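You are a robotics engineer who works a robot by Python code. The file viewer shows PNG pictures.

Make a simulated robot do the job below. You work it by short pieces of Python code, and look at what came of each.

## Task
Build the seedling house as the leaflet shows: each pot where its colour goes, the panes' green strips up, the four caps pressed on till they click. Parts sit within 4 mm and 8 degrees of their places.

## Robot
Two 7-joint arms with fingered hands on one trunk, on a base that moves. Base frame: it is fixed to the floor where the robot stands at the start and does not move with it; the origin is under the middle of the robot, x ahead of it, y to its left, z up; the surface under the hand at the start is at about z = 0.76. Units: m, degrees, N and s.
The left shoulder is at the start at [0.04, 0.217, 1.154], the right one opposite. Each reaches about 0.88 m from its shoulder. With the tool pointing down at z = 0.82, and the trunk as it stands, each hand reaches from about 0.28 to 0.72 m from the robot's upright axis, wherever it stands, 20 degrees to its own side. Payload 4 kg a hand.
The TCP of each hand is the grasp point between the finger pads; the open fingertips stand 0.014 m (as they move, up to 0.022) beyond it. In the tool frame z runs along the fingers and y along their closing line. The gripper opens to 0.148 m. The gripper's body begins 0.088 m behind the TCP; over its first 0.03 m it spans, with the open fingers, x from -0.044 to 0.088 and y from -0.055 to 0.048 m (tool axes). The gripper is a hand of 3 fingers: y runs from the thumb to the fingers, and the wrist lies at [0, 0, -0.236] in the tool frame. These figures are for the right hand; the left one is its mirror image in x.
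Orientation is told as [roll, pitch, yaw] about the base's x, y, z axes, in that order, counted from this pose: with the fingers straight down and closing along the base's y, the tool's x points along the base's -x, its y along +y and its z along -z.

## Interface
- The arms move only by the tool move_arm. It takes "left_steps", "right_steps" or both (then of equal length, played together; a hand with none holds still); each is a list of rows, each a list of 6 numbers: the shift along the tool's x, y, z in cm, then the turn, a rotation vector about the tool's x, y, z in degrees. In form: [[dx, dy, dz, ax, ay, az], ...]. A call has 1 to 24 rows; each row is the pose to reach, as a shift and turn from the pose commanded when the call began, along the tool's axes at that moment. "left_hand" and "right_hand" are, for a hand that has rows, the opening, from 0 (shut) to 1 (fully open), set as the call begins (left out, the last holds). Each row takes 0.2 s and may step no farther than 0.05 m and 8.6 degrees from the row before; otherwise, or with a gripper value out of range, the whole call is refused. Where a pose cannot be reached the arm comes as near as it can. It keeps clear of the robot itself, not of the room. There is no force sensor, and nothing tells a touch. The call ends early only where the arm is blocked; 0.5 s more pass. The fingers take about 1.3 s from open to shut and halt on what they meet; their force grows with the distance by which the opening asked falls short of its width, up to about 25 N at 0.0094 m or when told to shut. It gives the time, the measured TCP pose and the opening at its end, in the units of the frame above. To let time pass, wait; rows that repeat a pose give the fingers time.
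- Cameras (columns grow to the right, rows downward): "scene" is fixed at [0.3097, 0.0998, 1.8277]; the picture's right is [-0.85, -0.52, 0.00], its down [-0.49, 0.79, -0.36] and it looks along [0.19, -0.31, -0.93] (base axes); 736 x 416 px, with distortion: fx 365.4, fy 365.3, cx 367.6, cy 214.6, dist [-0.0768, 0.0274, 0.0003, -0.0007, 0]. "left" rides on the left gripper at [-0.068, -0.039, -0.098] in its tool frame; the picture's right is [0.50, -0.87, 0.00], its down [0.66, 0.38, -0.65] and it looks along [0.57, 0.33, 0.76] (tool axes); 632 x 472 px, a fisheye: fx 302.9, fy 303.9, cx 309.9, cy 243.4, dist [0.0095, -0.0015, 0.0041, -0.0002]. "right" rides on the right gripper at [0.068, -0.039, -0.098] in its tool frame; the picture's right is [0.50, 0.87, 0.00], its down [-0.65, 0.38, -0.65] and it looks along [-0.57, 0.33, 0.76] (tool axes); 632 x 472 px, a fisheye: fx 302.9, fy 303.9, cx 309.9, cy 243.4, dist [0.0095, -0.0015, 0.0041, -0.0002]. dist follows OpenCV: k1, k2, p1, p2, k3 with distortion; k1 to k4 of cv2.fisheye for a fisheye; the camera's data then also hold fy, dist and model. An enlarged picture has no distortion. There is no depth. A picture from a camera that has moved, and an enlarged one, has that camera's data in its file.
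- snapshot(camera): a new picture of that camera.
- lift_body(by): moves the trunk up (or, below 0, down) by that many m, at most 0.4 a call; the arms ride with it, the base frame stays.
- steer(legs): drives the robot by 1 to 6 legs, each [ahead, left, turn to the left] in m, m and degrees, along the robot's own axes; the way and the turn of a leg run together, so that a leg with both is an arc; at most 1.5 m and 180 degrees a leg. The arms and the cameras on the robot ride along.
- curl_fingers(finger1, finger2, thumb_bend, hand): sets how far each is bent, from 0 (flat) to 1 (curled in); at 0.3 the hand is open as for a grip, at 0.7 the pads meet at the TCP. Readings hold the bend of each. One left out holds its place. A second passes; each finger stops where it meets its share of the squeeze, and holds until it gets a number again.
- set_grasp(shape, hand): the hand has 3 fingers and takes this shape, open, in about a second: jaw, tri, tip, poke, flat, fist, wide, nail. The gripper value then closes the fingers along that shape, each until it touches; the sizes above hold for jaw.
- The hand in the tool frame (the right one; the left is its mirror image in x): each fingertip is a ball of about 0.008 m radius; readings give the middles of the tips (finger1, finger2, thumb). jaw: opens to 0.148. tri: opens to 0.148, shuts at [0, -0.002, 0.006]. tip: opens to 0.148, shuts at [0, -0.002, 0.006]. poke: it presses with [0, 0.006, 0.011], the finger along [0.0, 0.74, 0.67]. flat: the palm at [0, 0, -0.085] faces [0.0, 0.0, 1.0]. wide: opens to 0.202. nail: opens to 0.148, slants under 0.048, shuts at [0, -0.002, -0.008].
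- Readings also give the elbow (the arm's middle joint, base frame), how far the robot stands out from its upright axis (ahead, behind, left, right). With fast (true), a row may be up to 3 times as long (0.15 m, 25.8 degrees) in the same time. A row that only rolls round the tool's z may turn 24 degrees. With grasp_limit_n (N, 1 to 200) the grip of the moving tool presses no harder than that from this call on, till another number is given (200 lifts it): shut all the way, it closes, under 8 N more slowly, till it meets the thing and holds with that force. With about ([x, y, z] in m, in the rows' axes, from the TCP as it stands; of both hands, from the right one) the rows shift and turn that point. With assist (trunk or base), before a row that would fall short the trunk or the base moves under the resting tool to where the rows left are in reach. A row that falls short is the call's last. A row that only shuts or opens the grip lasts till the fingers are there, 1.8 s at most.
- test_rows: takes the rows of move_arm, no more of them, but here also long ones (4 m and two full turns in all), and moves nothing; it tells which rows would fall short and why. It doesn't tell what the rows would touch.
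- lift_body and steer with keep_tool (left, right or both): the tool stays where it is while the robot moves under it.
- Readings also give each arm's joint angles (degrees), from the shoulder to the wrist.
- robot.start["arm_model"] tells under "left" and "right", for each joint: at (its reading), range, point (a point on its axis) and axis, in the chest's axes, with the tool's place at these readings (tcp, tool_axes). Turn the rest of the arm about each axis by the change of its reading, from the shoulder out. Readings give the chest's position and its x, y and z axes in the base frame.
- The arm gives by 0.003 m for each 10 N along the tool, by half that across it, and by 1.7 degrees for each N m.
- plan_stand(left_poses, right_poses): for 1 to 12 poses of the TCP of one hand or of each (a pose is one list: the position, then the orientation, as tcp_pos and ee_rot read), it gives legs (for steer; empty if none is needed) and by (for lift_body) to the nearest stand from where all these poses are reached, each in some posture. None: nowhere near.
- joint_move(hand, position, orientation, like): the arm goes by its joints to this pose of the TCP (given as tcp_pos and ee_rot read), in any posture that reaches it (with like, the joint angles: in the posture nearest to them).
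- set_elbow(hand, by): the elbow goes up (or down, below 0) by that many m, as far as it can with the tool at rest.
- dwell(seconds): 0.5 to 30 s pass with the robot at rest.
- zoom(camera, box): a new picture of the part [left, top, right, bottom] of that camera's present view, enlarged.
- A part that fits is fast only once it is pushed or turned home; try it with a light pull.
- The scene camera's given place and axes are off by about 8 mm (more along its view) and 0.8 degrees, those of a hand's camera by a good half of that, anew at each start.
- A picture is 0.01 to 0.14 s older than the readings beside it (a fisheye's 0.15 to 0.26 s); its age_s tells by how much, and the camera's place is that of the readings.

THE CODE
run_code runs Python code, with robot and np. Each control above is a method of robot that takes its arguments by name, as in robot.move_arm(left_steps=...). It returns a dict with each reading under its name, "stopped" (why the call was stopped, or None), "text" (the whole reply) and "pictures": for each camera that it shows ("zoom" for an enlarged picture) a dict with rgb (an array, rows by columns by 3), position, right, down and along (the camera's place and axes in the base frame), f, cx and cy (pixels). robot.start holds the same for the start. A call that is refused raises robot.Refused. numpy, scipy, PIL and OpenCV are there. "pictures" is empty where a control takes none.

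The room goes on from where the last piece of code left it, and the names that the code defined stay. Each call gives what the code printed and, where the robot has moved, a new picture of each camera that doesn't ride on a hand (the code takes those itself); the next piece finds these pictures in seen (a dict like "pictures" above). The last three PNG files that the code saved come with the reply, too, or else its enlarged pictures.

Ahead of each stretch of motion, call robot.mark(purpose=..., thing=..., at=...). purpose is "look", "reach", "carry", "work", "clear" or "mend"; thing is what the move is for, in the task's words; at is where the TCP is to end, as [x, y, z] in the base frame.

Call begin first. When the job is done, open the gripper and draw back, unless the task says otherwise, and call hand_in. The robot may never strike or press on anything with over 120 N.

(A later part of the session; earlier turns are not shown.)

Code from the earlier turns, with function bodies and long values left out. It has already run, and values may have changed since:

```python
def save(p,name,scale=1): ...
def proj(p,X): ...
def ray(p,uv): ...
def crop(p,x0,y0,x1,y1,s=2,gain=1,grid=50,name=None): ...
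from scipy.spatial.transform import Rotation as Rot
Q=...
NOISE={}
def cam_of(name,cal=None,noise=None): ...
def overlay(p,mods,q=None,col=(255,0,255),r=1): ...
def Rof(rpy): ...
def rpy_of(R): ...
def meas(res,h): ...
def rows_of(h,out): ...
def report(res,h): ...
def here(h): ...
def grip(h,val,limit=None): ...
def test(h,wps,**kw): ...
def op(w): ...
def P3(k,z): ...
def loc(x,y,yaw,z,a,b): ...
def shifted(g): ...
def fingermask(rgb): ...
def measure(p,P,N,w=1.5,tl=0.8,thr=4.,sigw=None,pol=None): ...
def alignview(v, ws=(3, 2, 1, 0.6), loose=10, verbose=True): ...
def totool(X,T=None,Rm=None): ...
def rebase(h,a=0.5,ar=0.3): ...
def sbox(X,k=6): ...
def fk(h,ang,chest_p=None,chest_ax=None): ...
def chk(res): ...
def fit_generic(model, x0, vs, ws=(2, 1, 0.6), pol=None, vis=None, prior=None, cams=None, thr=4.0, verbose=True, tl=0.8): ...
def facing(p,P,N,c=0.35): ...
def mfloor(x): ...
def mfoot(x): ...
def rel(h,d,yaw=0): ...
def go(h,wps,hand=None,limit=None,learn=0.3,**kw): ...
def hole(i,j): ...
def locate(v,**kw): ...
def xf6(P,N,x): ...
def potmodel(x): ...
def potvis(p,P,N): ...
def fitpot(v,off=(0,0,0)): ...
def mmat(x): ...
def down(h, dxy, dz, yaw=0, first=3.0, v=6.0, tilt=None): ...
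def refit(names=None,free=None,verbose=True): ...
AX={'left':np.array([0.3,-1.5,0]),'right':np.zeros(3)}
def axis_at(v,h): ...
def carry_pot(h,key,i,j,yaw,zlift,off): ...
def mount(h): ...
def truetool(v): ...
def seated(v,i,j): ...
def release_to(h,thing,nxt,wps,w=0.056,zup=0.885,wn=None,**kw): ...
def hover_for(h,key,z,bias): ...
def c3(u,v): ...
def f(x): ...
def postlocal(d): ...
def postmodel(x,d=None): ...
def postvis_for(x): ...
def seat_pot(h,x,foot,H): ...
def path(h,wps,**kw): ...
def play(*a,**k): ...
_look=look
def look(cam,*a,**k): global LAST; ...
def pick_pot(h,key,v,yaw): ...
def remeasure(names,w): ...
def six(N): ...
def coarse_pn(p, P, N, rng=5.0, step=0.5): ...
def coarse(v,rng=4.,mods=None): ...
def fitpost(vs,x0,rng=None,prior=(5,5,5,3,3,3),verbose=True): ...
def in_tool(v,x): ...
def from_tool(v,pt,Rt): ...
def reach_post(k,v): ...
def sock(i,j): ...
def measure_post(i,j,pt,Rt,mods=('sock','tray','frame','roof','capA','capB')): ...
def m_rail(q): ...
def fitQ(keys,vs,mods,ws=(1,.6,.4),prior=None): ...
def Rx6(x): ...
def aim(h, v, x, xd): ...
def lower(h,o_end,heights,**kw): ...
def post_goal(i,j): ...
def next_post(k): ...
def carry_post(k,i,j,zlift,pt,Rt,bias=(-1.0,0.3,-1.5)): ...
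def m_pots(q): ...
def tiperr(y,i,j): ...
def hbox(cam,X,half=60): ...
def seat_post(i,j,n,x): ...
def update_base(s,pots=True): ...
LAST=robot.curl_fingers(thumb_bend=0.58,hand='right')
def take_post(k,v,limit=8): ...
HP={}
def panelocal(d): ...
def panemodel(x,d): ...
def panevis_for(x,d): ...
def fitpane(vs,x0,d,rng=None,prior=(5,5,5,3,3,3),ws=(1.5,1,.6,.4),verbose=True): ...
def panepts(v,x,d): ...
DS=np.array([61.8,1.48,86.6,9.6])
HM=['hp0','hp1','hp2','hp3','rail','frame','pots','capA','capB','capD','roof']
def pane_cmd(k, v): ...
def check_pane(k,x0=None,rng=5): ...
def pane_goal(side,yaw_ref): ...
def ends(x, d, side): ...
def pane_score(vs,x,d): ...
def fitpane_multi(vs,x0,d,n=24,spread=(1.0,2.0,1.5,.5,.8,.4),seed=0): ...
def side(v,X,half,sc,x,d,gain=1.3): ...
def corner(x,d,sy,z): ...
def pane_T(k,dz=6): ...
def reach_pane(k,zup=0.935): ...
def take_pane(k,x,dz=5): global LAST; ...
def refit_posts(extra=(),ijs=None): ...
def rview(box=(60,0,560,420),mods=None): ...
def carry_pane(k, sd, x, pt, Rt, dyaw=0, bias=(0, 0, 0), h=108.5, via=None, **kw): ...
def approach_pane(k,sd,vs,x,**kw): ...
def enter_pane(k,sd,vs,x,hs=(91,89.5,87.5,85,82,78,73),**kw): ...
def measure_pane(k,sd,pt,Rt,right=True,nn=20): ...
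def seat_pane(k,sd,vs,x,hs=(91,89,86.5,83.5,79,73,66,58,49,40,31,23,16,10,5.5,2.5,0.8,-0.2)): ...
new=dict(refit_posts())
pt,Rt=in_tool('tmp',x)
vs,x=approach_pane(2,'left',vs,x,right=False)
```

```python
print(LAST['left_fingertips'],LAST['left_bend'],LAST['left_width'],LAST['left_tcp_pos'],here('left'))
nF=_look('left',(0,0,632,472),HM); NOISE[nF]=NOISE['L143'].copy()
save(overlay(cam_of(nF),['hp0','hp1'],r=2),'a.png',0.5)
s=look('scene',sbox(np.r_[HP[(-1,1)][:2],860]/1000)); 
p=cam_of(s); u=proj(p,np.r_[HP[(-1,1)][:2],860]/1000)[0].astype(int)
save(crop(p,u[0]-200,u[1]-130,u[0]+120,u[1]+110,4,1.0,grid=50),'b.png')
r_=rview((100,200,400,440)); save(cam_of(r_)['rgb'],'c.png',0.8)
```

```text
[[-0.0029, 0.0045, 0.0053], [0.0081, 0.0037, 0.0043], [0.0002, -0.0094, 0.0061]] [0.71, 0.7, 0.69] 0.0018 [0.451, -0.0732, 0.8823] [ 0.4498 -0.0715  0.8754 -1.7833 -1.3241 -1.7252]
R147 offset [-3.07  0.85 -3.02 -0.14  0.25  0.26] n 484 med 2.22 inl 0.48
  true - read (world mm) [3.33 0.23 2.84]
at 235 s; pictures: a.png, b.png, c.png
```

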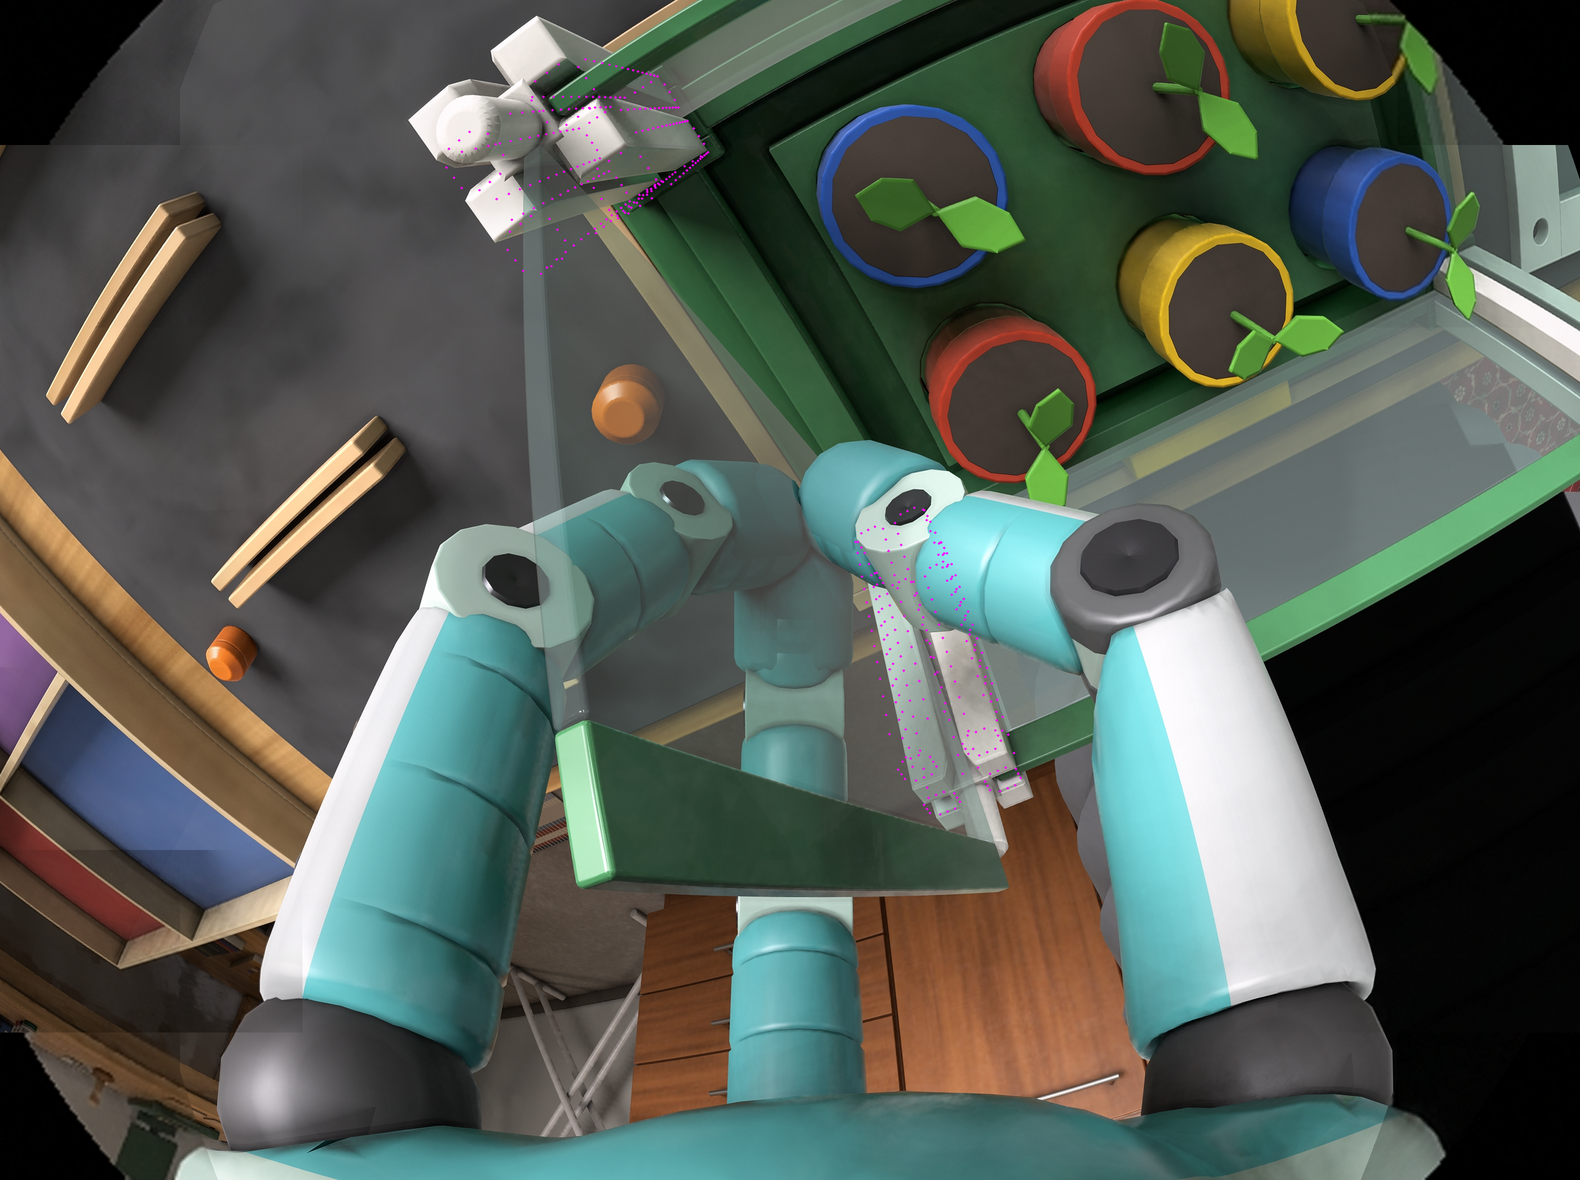

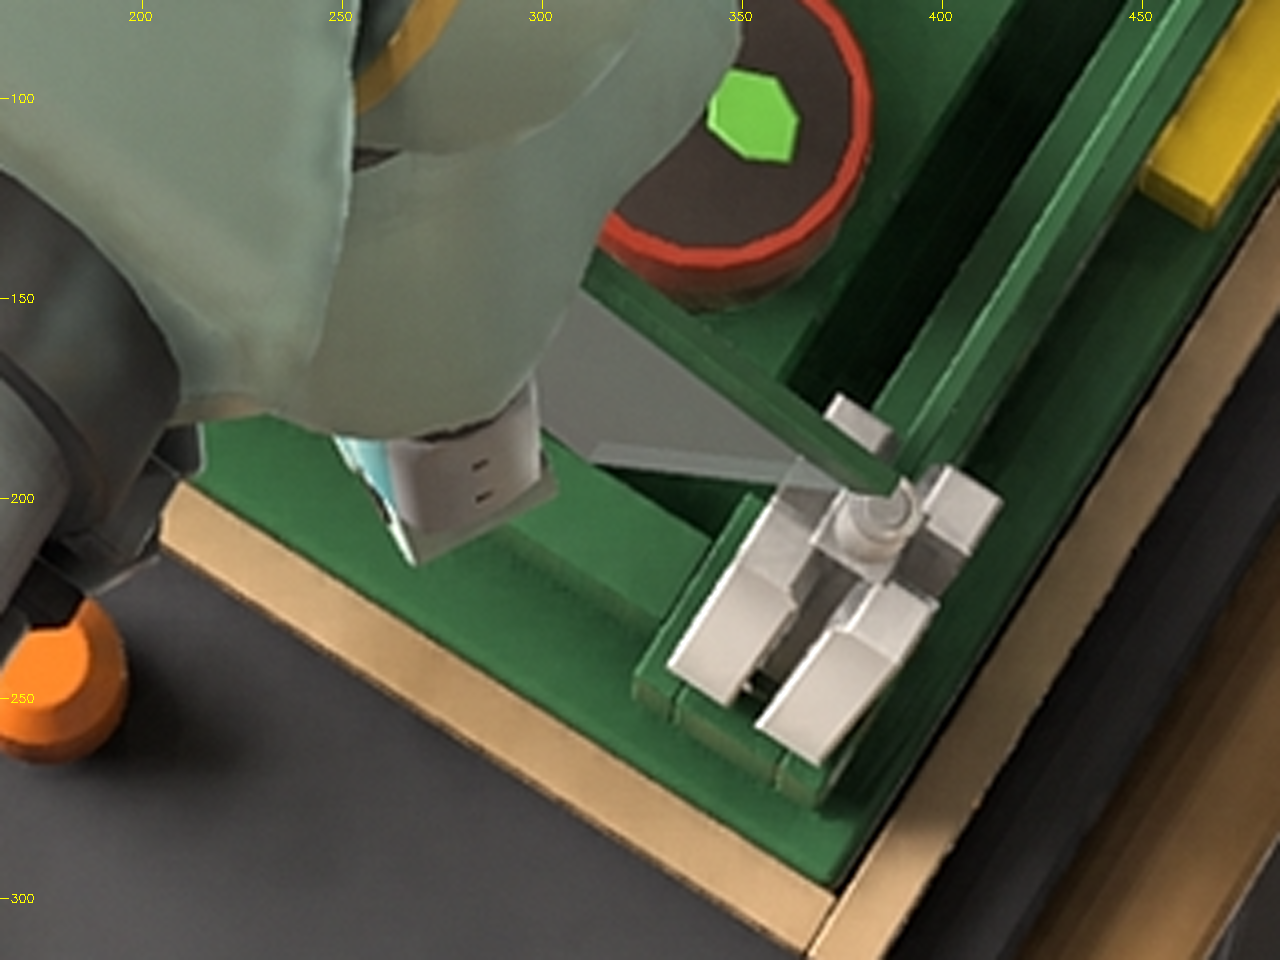

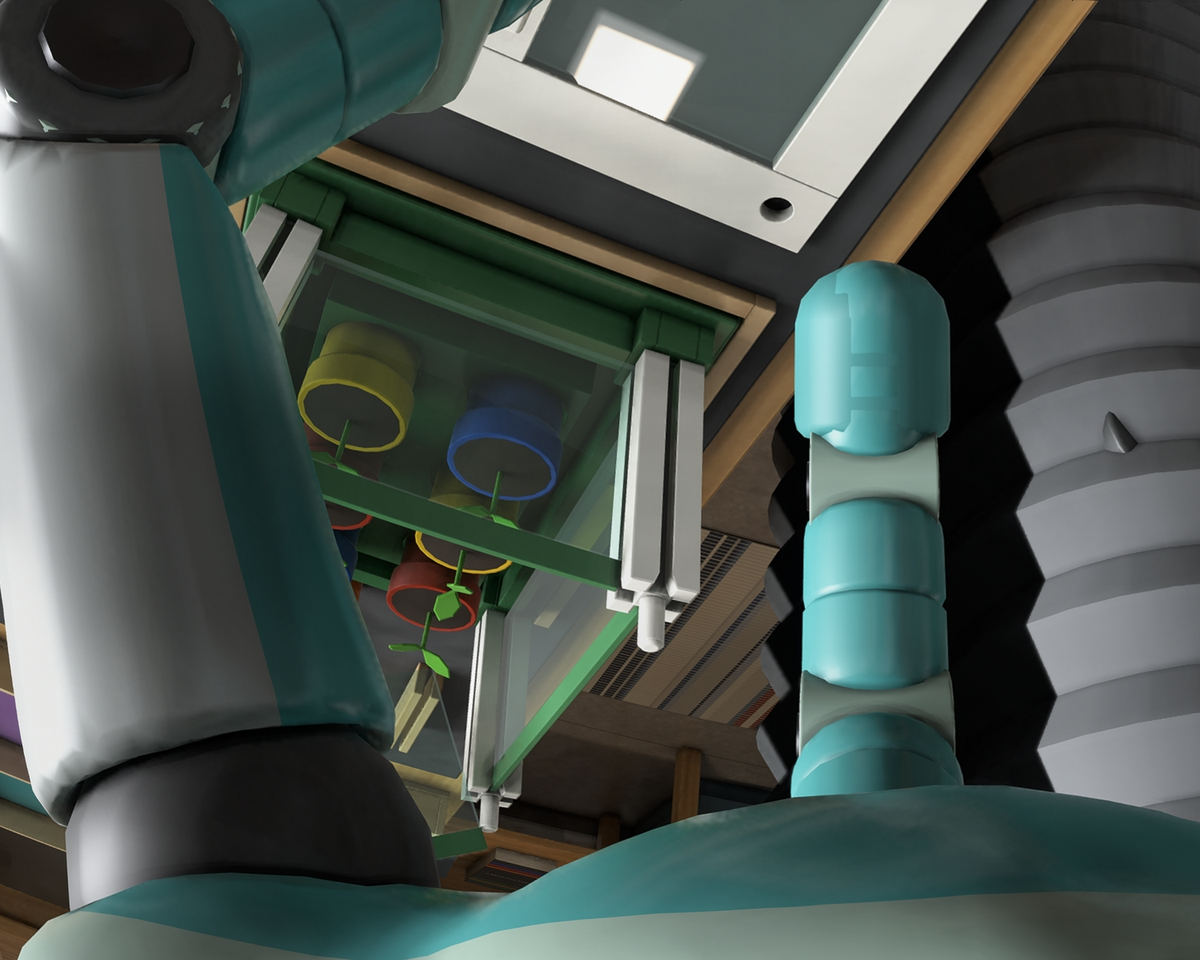

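```python
def onplane(p,u,P0,Nn):
    r=ray(p,np.array([u],float)); r=np.array(r).reshape(-1)[-3:] if False else r
    return r
p=cam_of(nF); g=pane_goal('left',-91); Nn=Rx6(g)[:,0]
def hit(p,u,off=0):
    dvec=np.array(ray(p,np.array([u],float))).reshape(-1,3)[-1]; c=np.array(p['position'])*1000
    t=((g[:3]+off*Nn-c)@Nn)/(dvec@Nn); return c+t*dvec
for nm,u in dict(backtop=(1190,1770),backbot=(1066,300),fronttop=(2010,1775)).items(): print(nm,hit(p,u).round(1))
print('tool',truetool(nF)[0]*1000)
```

```text
backtop [484.4 -74.3 955.7]
backbot [523.  -75.1 876.7]
fronttop [365.8 -72.  896.7]
tool [452.018  -69.1147 880.315 ]
at 235 s; pictures: none, as the robot has not moved
```

```python
def pose_inplane(c,ang,tilt=0):
    R=Rx6(g)@Rot.from_euler('x',ang,degrees=True).as_matrix()@Rot.from_euler('y',tilt,degrees=True).as_matrix()
    return np.r_[c,Rot.from_matrix(R).as_euler('xyz',degrees=True)]
x0=pose_inplane([428.7,-73.2,928.3],26.3); print(x0,[ (x0[:3]+Rx6(x0)@[0,a*61.8,-b*86.6]).round(1) for a in(1,-1) for b in(0,1)])
sF=s
x=fitpane_multi([nF,sF],x0,DS,n=24,spread=(1,1.5,1.5,.7,.7,.5))
print([ (x[:3]+Rx6(x)@[0,a*61.8,-b*86.6]).round(1) for a in(1,-1) for b in(0,1)])
save(overlay(cam_of(nF),[panepts(nF,x,DS)],r=3),'a.png',0.4)
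save(side(sF,np.r_[HP[(-1,1)][:2],860]/1000,(130,110),4,x,DS,1.0),'b.png')
for ij,v,dx in(((1,1),nF,4),((-1,1),sF,-5)):
    y0=HP[ij].copy(); y0[0]+=dx; y0[4]+=np.degrees(dx/100)
    y=fitpost([v],y0,rng=3,prior=(3,3,.3,3,3,3)); print(ij,(y-HP[ij]).round(1))
```

```text
[428.7    -73.2    928.3     26.3      0.     -91.1295] [array([484.1, -74.3, 955.7]), array([522.5, -75. , 878. ]), array([373.3, -72.1, 900.9]), array([411.7, -72.9, 823.3])]
114.7 [429.83 -73.88 928.9   25.99  -0.06 -90.71]
114.0 [429.86 -73.88 928.91  25.99  -0.06 -90.71]
113.6 [429.29 -74.02 928.69  26.05   0.09 -90.79]
113.4 [429.29 -74.02 928.7   26.05   0.1  -90.79]
[array([485.4, -74.5, 956. ]), array([523.3, -75.1, 878.1]), array([374.3, -73.2, 901.8]), array([412.2, -73.8, 824. ])]
fit [526.9  -74.66 876.92  -0.23   4.73  -1.09] sd [0.05 0.06 0.19 0.05 0.08 0.12] n [109] med 0.19 inl 0.90
(1, 1) [ 7.4  0.3  0.2 -0.2  4.6  0.4]
fit [376.07 -72.05 879.69  -0.09  -4.77  -0.98] sd [0.07 0.09 0.31 0.09 0.08 0.32] n [108] med 0.33 inl 0.95
(-1, 1) [-7.9  0.3  2.8 -0.1 -4.9  0.5]
at 235 s; pictures: a.png, b.png
```

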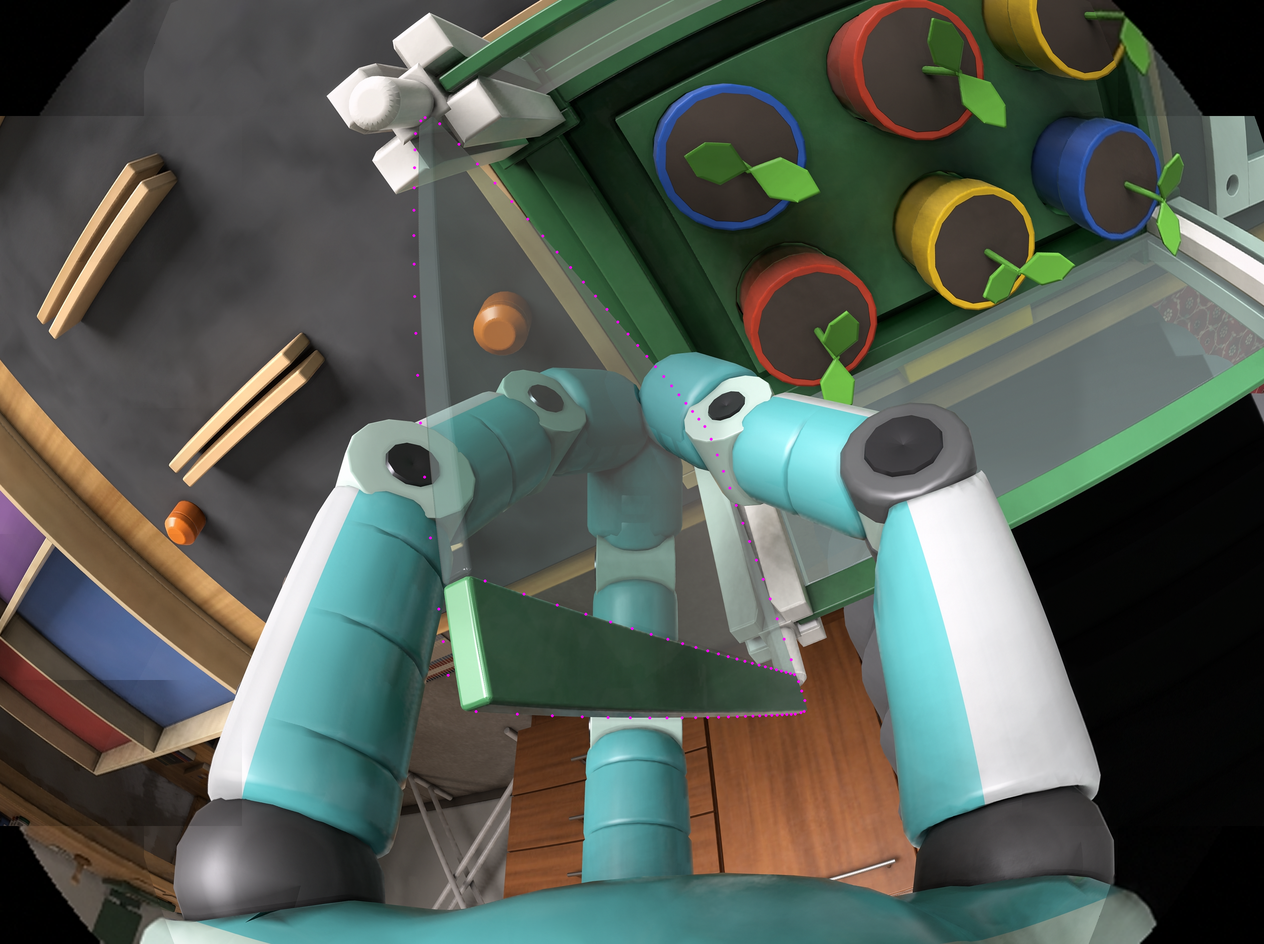

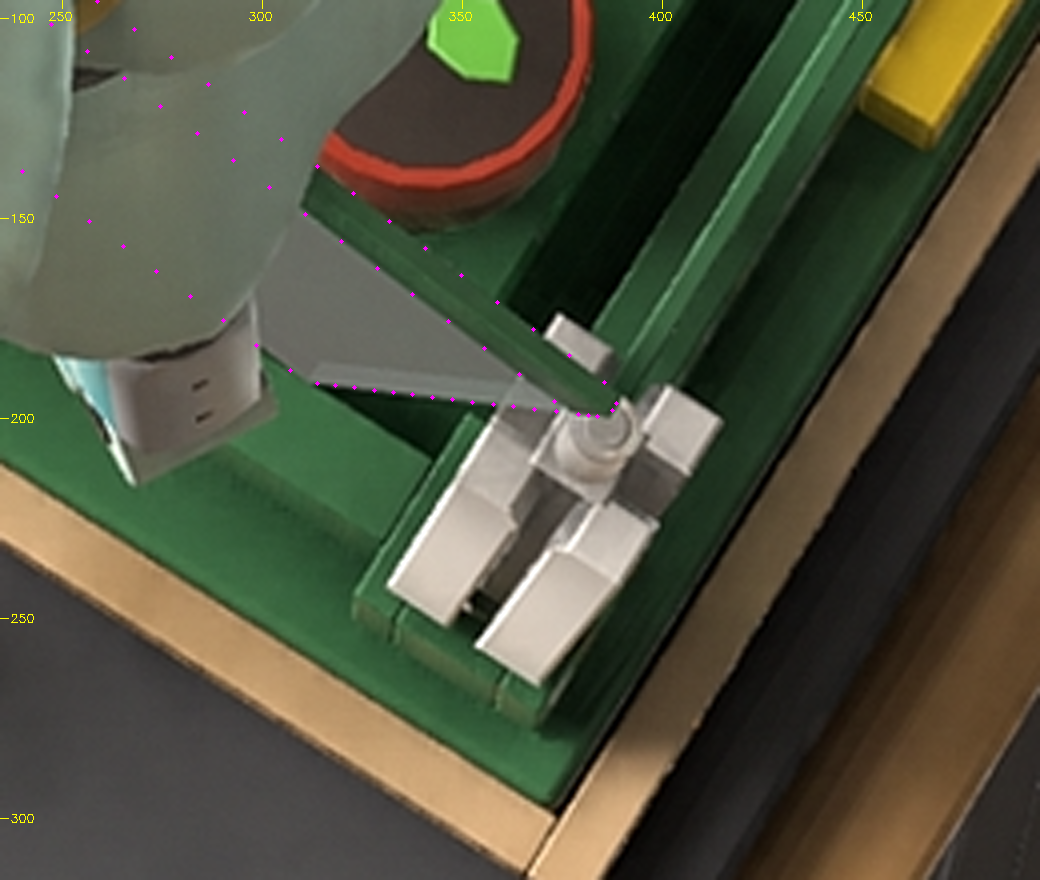

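```python
pt,Rt=in_tool(nF,x)
o=here('left'); robot.mark(purpose='mend',thing='short pane',at=[float(o[0]),float(o[1]),float(o[2]+0.055)])
r=play('left',np.array([rel('left',[0,0,z]) for z in(3,6,9,12,15,19,24,30,37,45,51,55)])); print(r['left_fingertips'],r['left_bend'])
n=look('left',(60,0,560,440),['rail','frame','pots','capB','capC']); locate(n)
s=look('scene',sbox(np.r_[HP[(-1,1)][:2],860]/1000))
x=fitpane_multi([n,s],from_tool(n,pt,Rt),DS,n=12,spread=(1,1.5,1.5,.7,.7,.5)); print(from_tool(n,pt,Rt).round(2))
save(overlay(cam_of(n),[panepts(n,x,DS),'hp0','hp1'],r=2),'a.png',0.45)
save(side(s,np.r_[HP[(-1,1)][:2],860]/1000,(130,110),3,x,DS,1.0),'b.png')
for ij,v in(((1,1),[n]),((-1,1),[s,n])):
    y=fitpost(v,HP[ij],rng=3,prior=(3,3,1,3,3,3)); print(ij,(y-HP[ij]).round(1))
```

```text
left t=237.3 tcp [ 0.4508 -0.0714  0.9315] [-1.7, -1.3, -1.8] err mm [1.  0.1 1.1] deg [ 0.08  0.02 -0.07] w 0.0015 stopped: None
[[-0.0044, 0.0039, 0.0051], [0.0081, 0.0037, 0.0043], [0.0002, -0.0094, 0.0061]] [0.71, 0.7, 0.69]
L148 offset [-3.41  0.23  1.86  0.16  0.06  0.06] n 282 med 0.62 inl 0.89
  true - read (world mm) [ 0.64  3.59 -1.35]
110.9 [430.03 -74.21 975.42  25.02   1.01 -90.18]
109.6 [429.38 -74.37 975.19  25.12   1.17 -90.31]
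109.6 [429.39 -74.36 975.19  25.12   1.16 -90.31]
109.5 [429.39 -74.37 975.19  25.12   1.17 -90.31]
[429.39 -73.16 976.73  25.64   0.29 -90.72]
fit [518.81 -74.89 876.56  -0.05  -0.1   -1.25] sd [0.03 0.05 0.28 0.05 0.04 0.15] n [103] med 0.16 inl 0.87
(1, 1) [-0.7  0.1 -0.2 -0.1 -0.2  0.2]
fit [383.8  -72.69 876.91   0.01   0.13  -1.66] sd [0.06 0.04 0.1  0.06 0.06 0.18] n [158, 55] med 0.58 inl 0.88
(-1, 1) [-0.2 -0.4 -0.   0.   0.  -0.1]
at 238 s; pictures: scene, a.png, b.png
```

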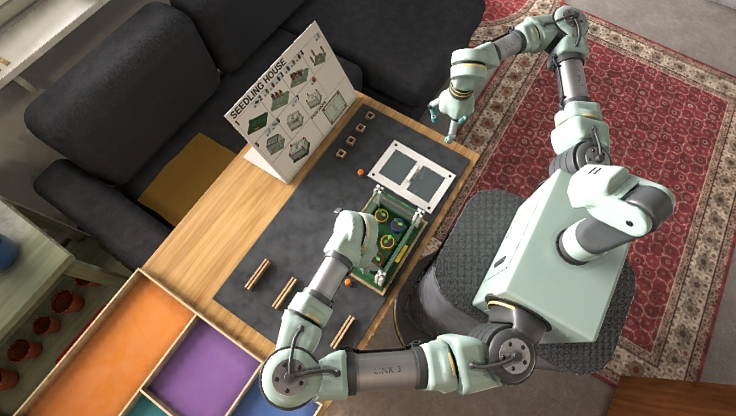

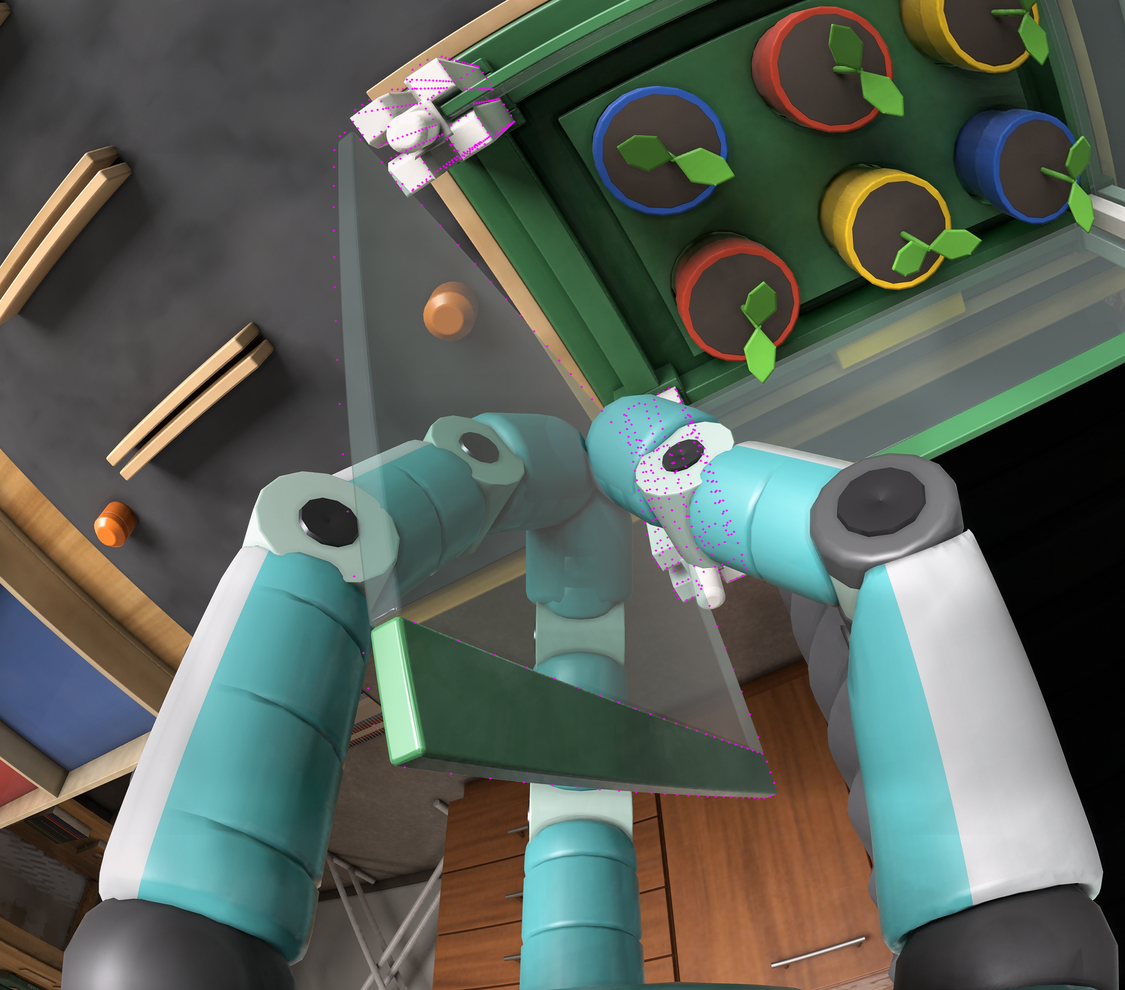

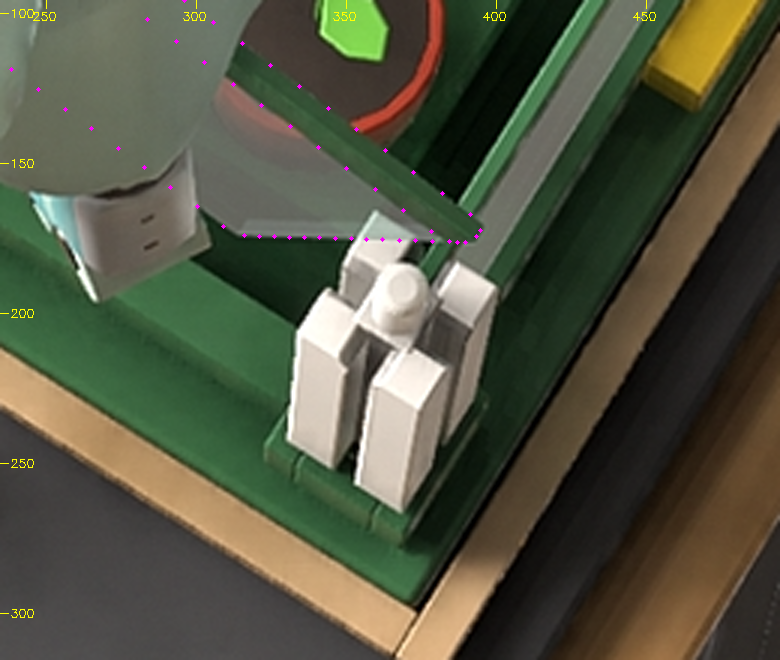

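```python
pt,Rt=in_tool(n,x); T,R=truetool(n); T=T*1000
cs=[x[:3]+Rx6(x)@[0,a*61.8,-86.6] for a in(1,-1)]; print([(c-T).round(1) for c in cs])
pin=T+R@[0,-4,6]; lp=Rx6(x).T@(pin-x[:3]); print('pinch in pane',lp.round(1), 'true-cmd',(T-here('left')[:3]*1000).round(1))
o=here('left'); ori=np.array([0,0,-1.5])
zc=(765.2+4+T[2]-cs[1][2])/1000; print(zc)
robot.mark(purpose='mend',thing='short pane',at=[0.585,0.018,0.80])
go('left',[([o[0],-0.02,o[2]],o[3:]),([0.56,0.018,0.90],ori),([0.56,0.018,zc],ori)],blend=[0.025,0.04],learn=0,vstart=0.008,vend=0.006,vmax=0.035)
n=look('left',(60,0,560,440),['rail','frame','capB','capA','hp0','hp1']); locate(n)
x=fitpane_multi([n],from_tool(n,pt,Rt),DS,n=8,spread=(.5,1,1,.5,.5,.3)); print(from_tool(n,pt,Rt).round(2))
print([(x[:3]+Rx6(x)@[0,a*61.8,-86.6]).round(1) for a in(1,-1)])
save(overlay(cam_of(n),[panepts(n,x,DS),'hp0','hp1','frame','capB'],r=2),'a.png',0.45)
```

```text
[array([71.4, -5.5, -5. ]), array([-40.6,  -4.2, -57.2])]
pinch in pane [ -1.   -3.2 -57.3] true-cmd [ 1.5  3.4 -2.4]
0.826425683942057
left t=240.0 tcp [0.561  0.0185 0.8259] [-0.1, 0.1, -1.2] err mm [ 1.   0.5 -0.5] deg [-0.1  0.1  0.3] w 0.0015 stopped: None
L150 offset [-3.93 -1.72  2.32 -0.1   0.22  0.14] n 169 med 0.56 inl 0.80
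  true - read (world mm) [ 1.87  3.46 -2.89]
86.4 [542.16  13.24 870.83  23.45   2.73 -89.9 ]
86.4 [542.16  13.24 870.83  23.45   2.73 -89.9 ]
86.4 [542.16  13.24 870.83  23.45   2.73 -89.9 ]
86.3 [542.16  13.24 870.83  23.45   2.73 -89.9 ]
[543.    13.39 871.26  23.34   2.55 -89.93]
[array([633.3,  16. , 816. ]), array([519.9,  18.2, 766.9])]
at 241 s; pictures: scene, a.png
```

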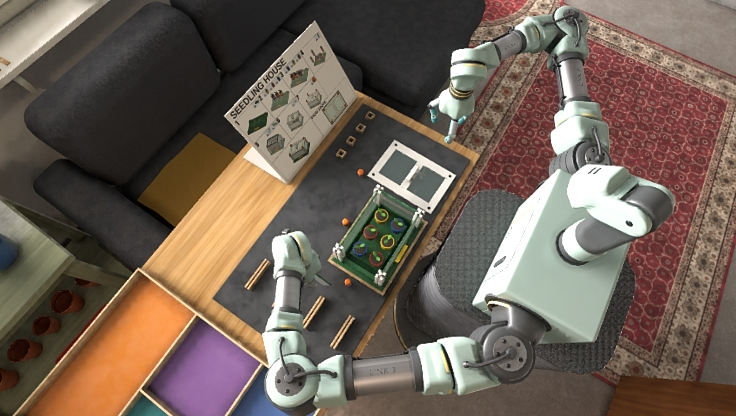

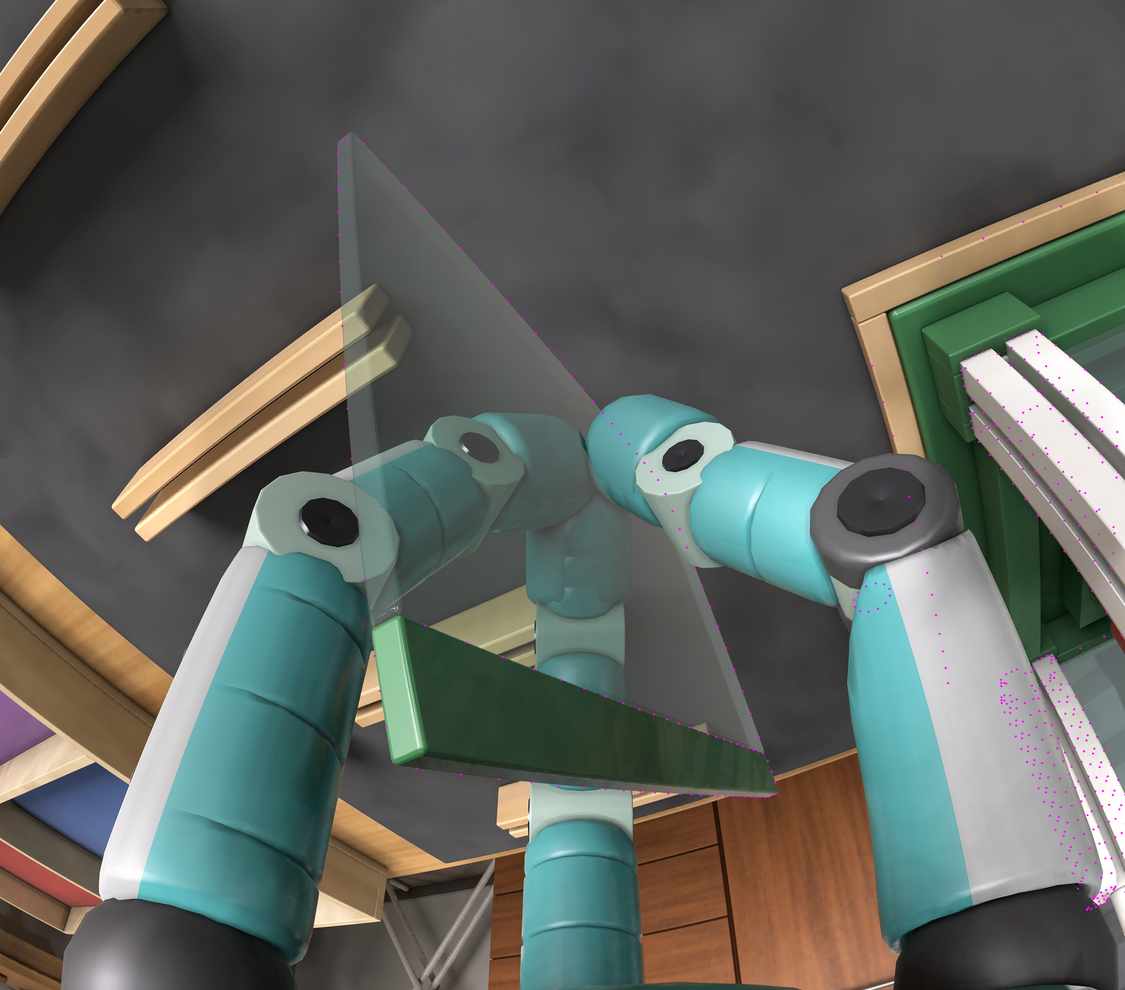

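```python
T,R=truetool(n); T=T*1000; pt,Rt=in_tool(n,x); pin=T+R@[0,-4,6]; lp=Rx6(x).T@(pin-x[:3]); dz=pin[2]-(765.2+86.6+lp[2]); print(lp,dz)
o=here('left'); robot.mark(purpose='mend',thing='short pane',at=[float(o[0]+0.026),float(o[1]),float(o[2]-dz/1000)])
r=play('left',np.array([rel('left',[26*f,0,-dz*f]) for f in(0.08,0.2,0.35,0.5,0.65,0.8,0.92,1.0)])); print(r['left_fingertips'],r['left_bend'])
n=look('left',(60,0,560,440),['rail','frame','capB','capA','hp0','hp1']); locate(n)
T,R=truetool(n); T=T*1000; pin=T+R@[0,-4,6]
x0=np.r_[0,0,0,0.5,2,-90.5]; x0[:3]=pin-Rx6(x0)@lp; print(x0)
x=fitpane_multi([n],x0,DS,n=24,spread=(.7,2,1.5,1.5,1,.6))
print([(x[:3]+Rx6(x)@[0,a*61.8,-86.6]).round(1) for a in(1,-1)])
save(overlay(cam_of(n),[panepts(n,x,DS),'hp0','hp1','frame','capB'],r=2),'a.png',0.45)
```

```text
[ -1.0304  -2.4091 -57.2115] 22.904161397510165
left t=242.6 tcp [0.5858 0.0188 0.8041] [0.0, -0.1, -1.3] err mm [-0.2  0.8  0.6] deg [-0.  -0.1  0.2] w 0.0015 stopped: None
[[-0.0044, 0.0039, 0.0051], [0.0081, 0.0037, 0.0043], [0.0002, -0.0094, 0.0061]] [0.71, 0.7, 0.69]
L151 offset [-2.94 -0.88  3.12 -0.07  0.2   0.35] n 104 med 0.63 inl 0.88
  true - read (world mm) [ 0.36  3.23 -2.93]
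[589.1947  13.4349 851.7285   0.5      2.     -90.5   ]
84.3 [589.79  12.22 851.35   0.71   3.13 -90.31]
84.2 [589.79  12.23 851.35   0.71   3.13 -90.31]
84.2 [589.79  12.22 851.35   0.71   3.13 -90.31]
84.2 [589.79  12.23 851.35   0.71   3.13 -90.31]
[array([652.7,  16.6, 765.7]), array([529.1,  17.3, 764.1])]
at 243 s; pictures: scene, a.png
```

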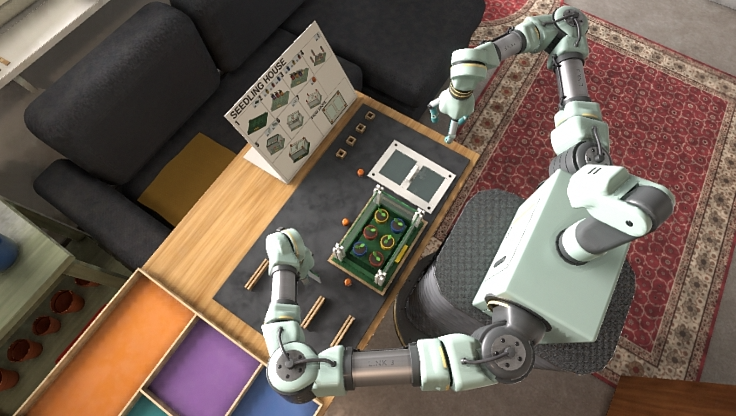

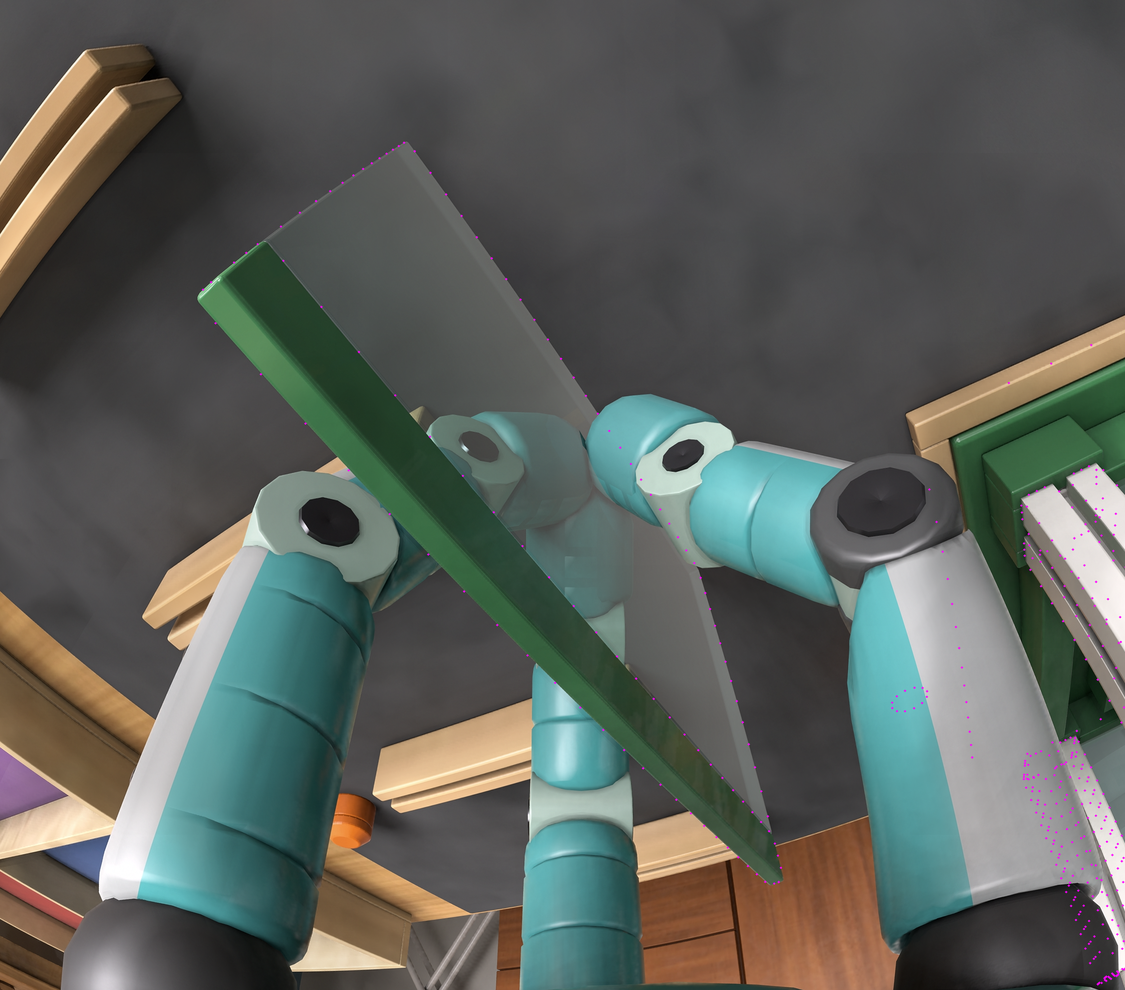

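```python
T,R=truetool(n); T=T*1000; foot=x[:3]+Rx6(x)@[0,0,-86.6]; print(T.round(1),foot.round(1))
goal=np.r_[foot[0]+0.25-0.4,foot[1]+5.3,851.4-2.7]; dd=goal-T; print(dd.round(1))
o=here('left'); robot.mark(purpose='mend',thing='short pane',at=[float(a) for a in o[:3]+dd/1000])
r=play('left',np.array([rel('left',[0,0.8,0.3])]*3),hand=op(0.009)); print(r['left_fingertips'],r['left_bend'],r['left_width'])
n2=look('left',(100,0,520,440),name='tmp'); save(cam_of('tmp')['rgb'],'a.png',0.35)
```

```text
[587.4  20.5 800.6] [590.9  16.9 764.9]
[ 3.3  1.8 48.1]
left t=244.4 tcp [0.5844 0.0191 0.805 ] [0.0, -0.2, -1.3] err mm [-1.6  0.3  1.2] deg [-0.  -0.2  0.2] w 0.008 stopped: None
[[-0.0096, 0.0058, 0.0057], [0.0094, 0.0059, 0.0061], [-0.0002, -0.0133, 0.0067]] [0.68, 0.68, 0.68] 0.008
at 245 s; pictures: scene, a.png
```

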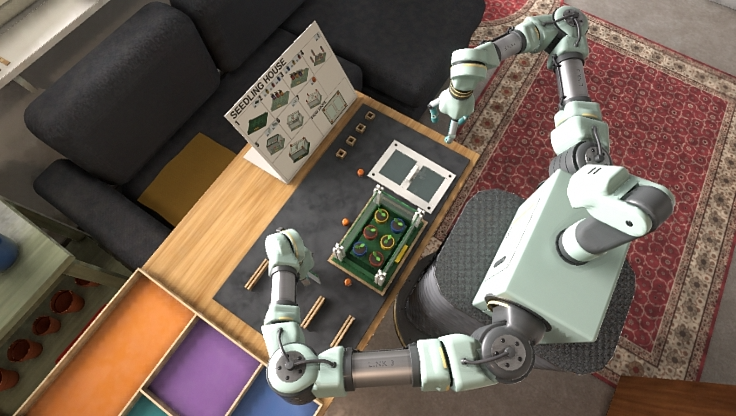

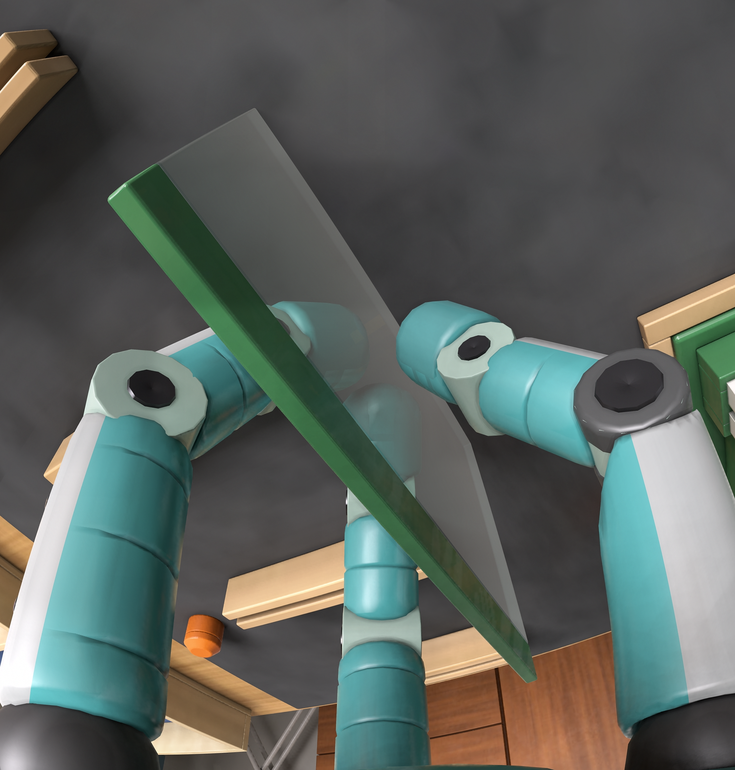

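```python
d2=dd-[0,0.8,0.3]
r=play('left',np.array([rel('left',d2*f) for f in(0.07,0.18,0.34,0.52,0.7,0.85,0.95,1.0)])); print(r['left_fingertips'],r['left_bend'],r['left_width'])
n=look('left',(60,0,560,440),['rail','frame','capB','capA','hp0','hp1']); locate(n)
s=look('scene',sbox(np.array([0.59,0.017,0.81])))
x=fitpane_multi([n,s],[590.9,17,851.6,0,0,-90.3],DS,n=24,spread=(1.5,1.5,.5,.2,1.5,.8))
pt,Rt=in_tool(n,x); print((pt-AX['left']).round(2))
save(overlay(cam_of(n),[panepts(n,x,DS)],r=2),'a.png',0.4); save(overlay(cam_of(s),[panepts(s,x,DS)],r=1),'b.png',1.2)
```

```text
left t=246.9 tcp [0.5918 0.019  0.8523] [0.0, -0.2, -1.3] err mm [ 2.5 -0.8  0.6] deg [-0.  -0.2  0.2] w 0.0081 stopped: None
[[-0.0096, 0.0058, 0.0057], [0.0094, 0.0059, 0.0061], [-0.0002, -0.0133, 0.0067]] [0.68, 0.68, 0.68] 0.0081
L153 offset [-2.49 -0.42  2.49 -0.14 -0.03  0.13] n 171 med 0.48 inl 0.88
  true - read (world mm) [ 0.19  2.81 -2.16]
117.6 [590.9   16.51 851.31  -0.19   1.56 -91.31]
117.5 [590.87  16.5  851.34  -0.18   1.56 -91.31]
117.3 [590.93  16.52 851.26  -0.2    1.56 -91.3 ]
117.1 [590.93  16.55 851.15  -0.32   1.55 -91.28]
[ 1.33 -4.14 -0.81]
at 247 s; pictures: scene, a.png, b.png
```

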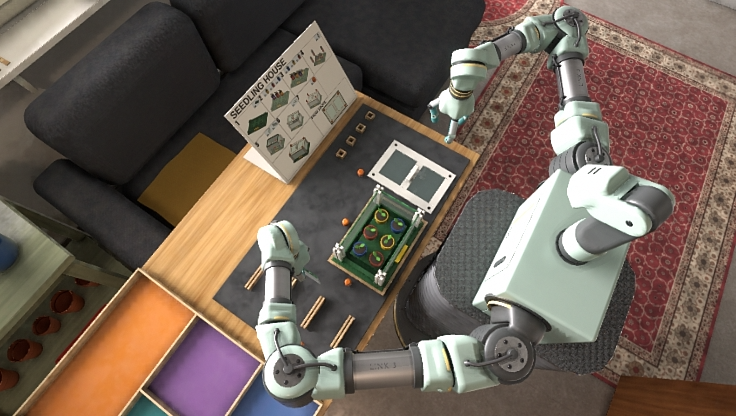

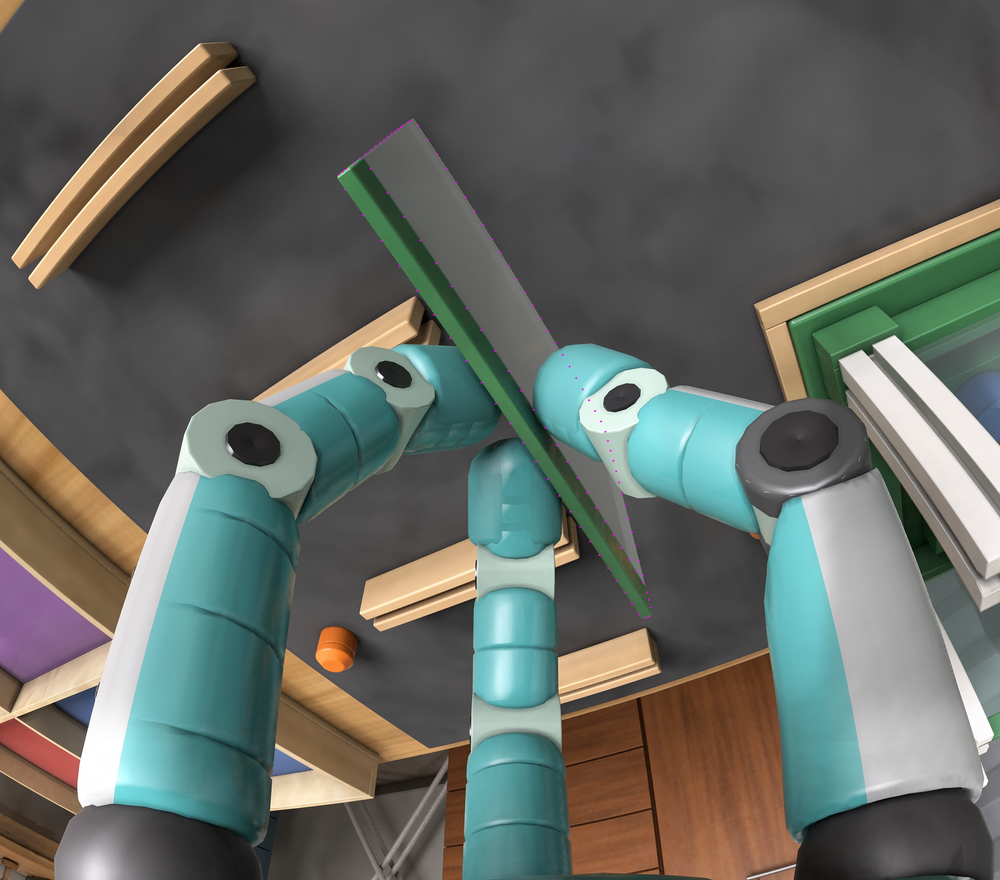

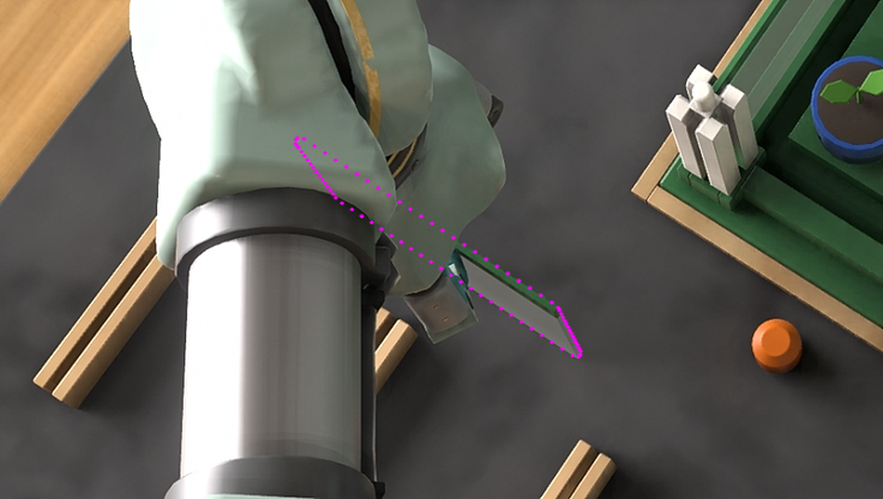

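```python
r=play('left',np.array([rel('left',[-0.6,0,-1.5]),rel('left',[-1.2,0,-3.2])])); r=grip('left',0,8); print(r['left_fingertips'],r['left_bend'],r['left_width'])
print({k:round(v,2) for k,v in Q.items() if np.isscalar(v) and k[0] in 'pgs' and len(k)<5})
p=cam_of('L129'); u=proj(p,np.r_[HP[(1,-1)][:2],876]/1000)[0].astype(int)
save(crop(p,u[0]-280,u[1]-250,u[0]+280,u[1]+290,1.6,1.0,grid=100),'a.png')
p=cam_of(nF); save(crop(p,800,20,1360,560,1.6,1.0,grid=100),'b.png')
```

```text
left t=248.2 tcp [0.5899 0.0198 0.8489] [0.0, -0.2, -1.3] err mm [1.8 0.  0.4] deg [-0.  -0.2  0.2] w 0.0081 stopped: None
left t=249.0 tcp [0.5901 0.0197 0.8488] [0.0, -0.2, -1.3] err mm [ 2.  -0.1  0.3] deg [-0.  -0.2  0.2] w 0.0011 stopped: None
[[-0.0071, 0.0049, 0.0063], [0.008, 0.0045, 0.0065], [0.0003, -0.0101, 0.0074]] [0.7, 0.69, 0.7] 0.0011
{'sz': np.float64(789.04), 'sx': np.float64(67.66), 'sy': np.float64(104.56), 'si': np.float64(7.44), 'so': np.float64(13.2), 'pr': np.float64(19.77), 'pri': np.float64(17.49), 'pz': np.float64(809.15)}
at 249 s; pictures: scene, a.png, b.png
```

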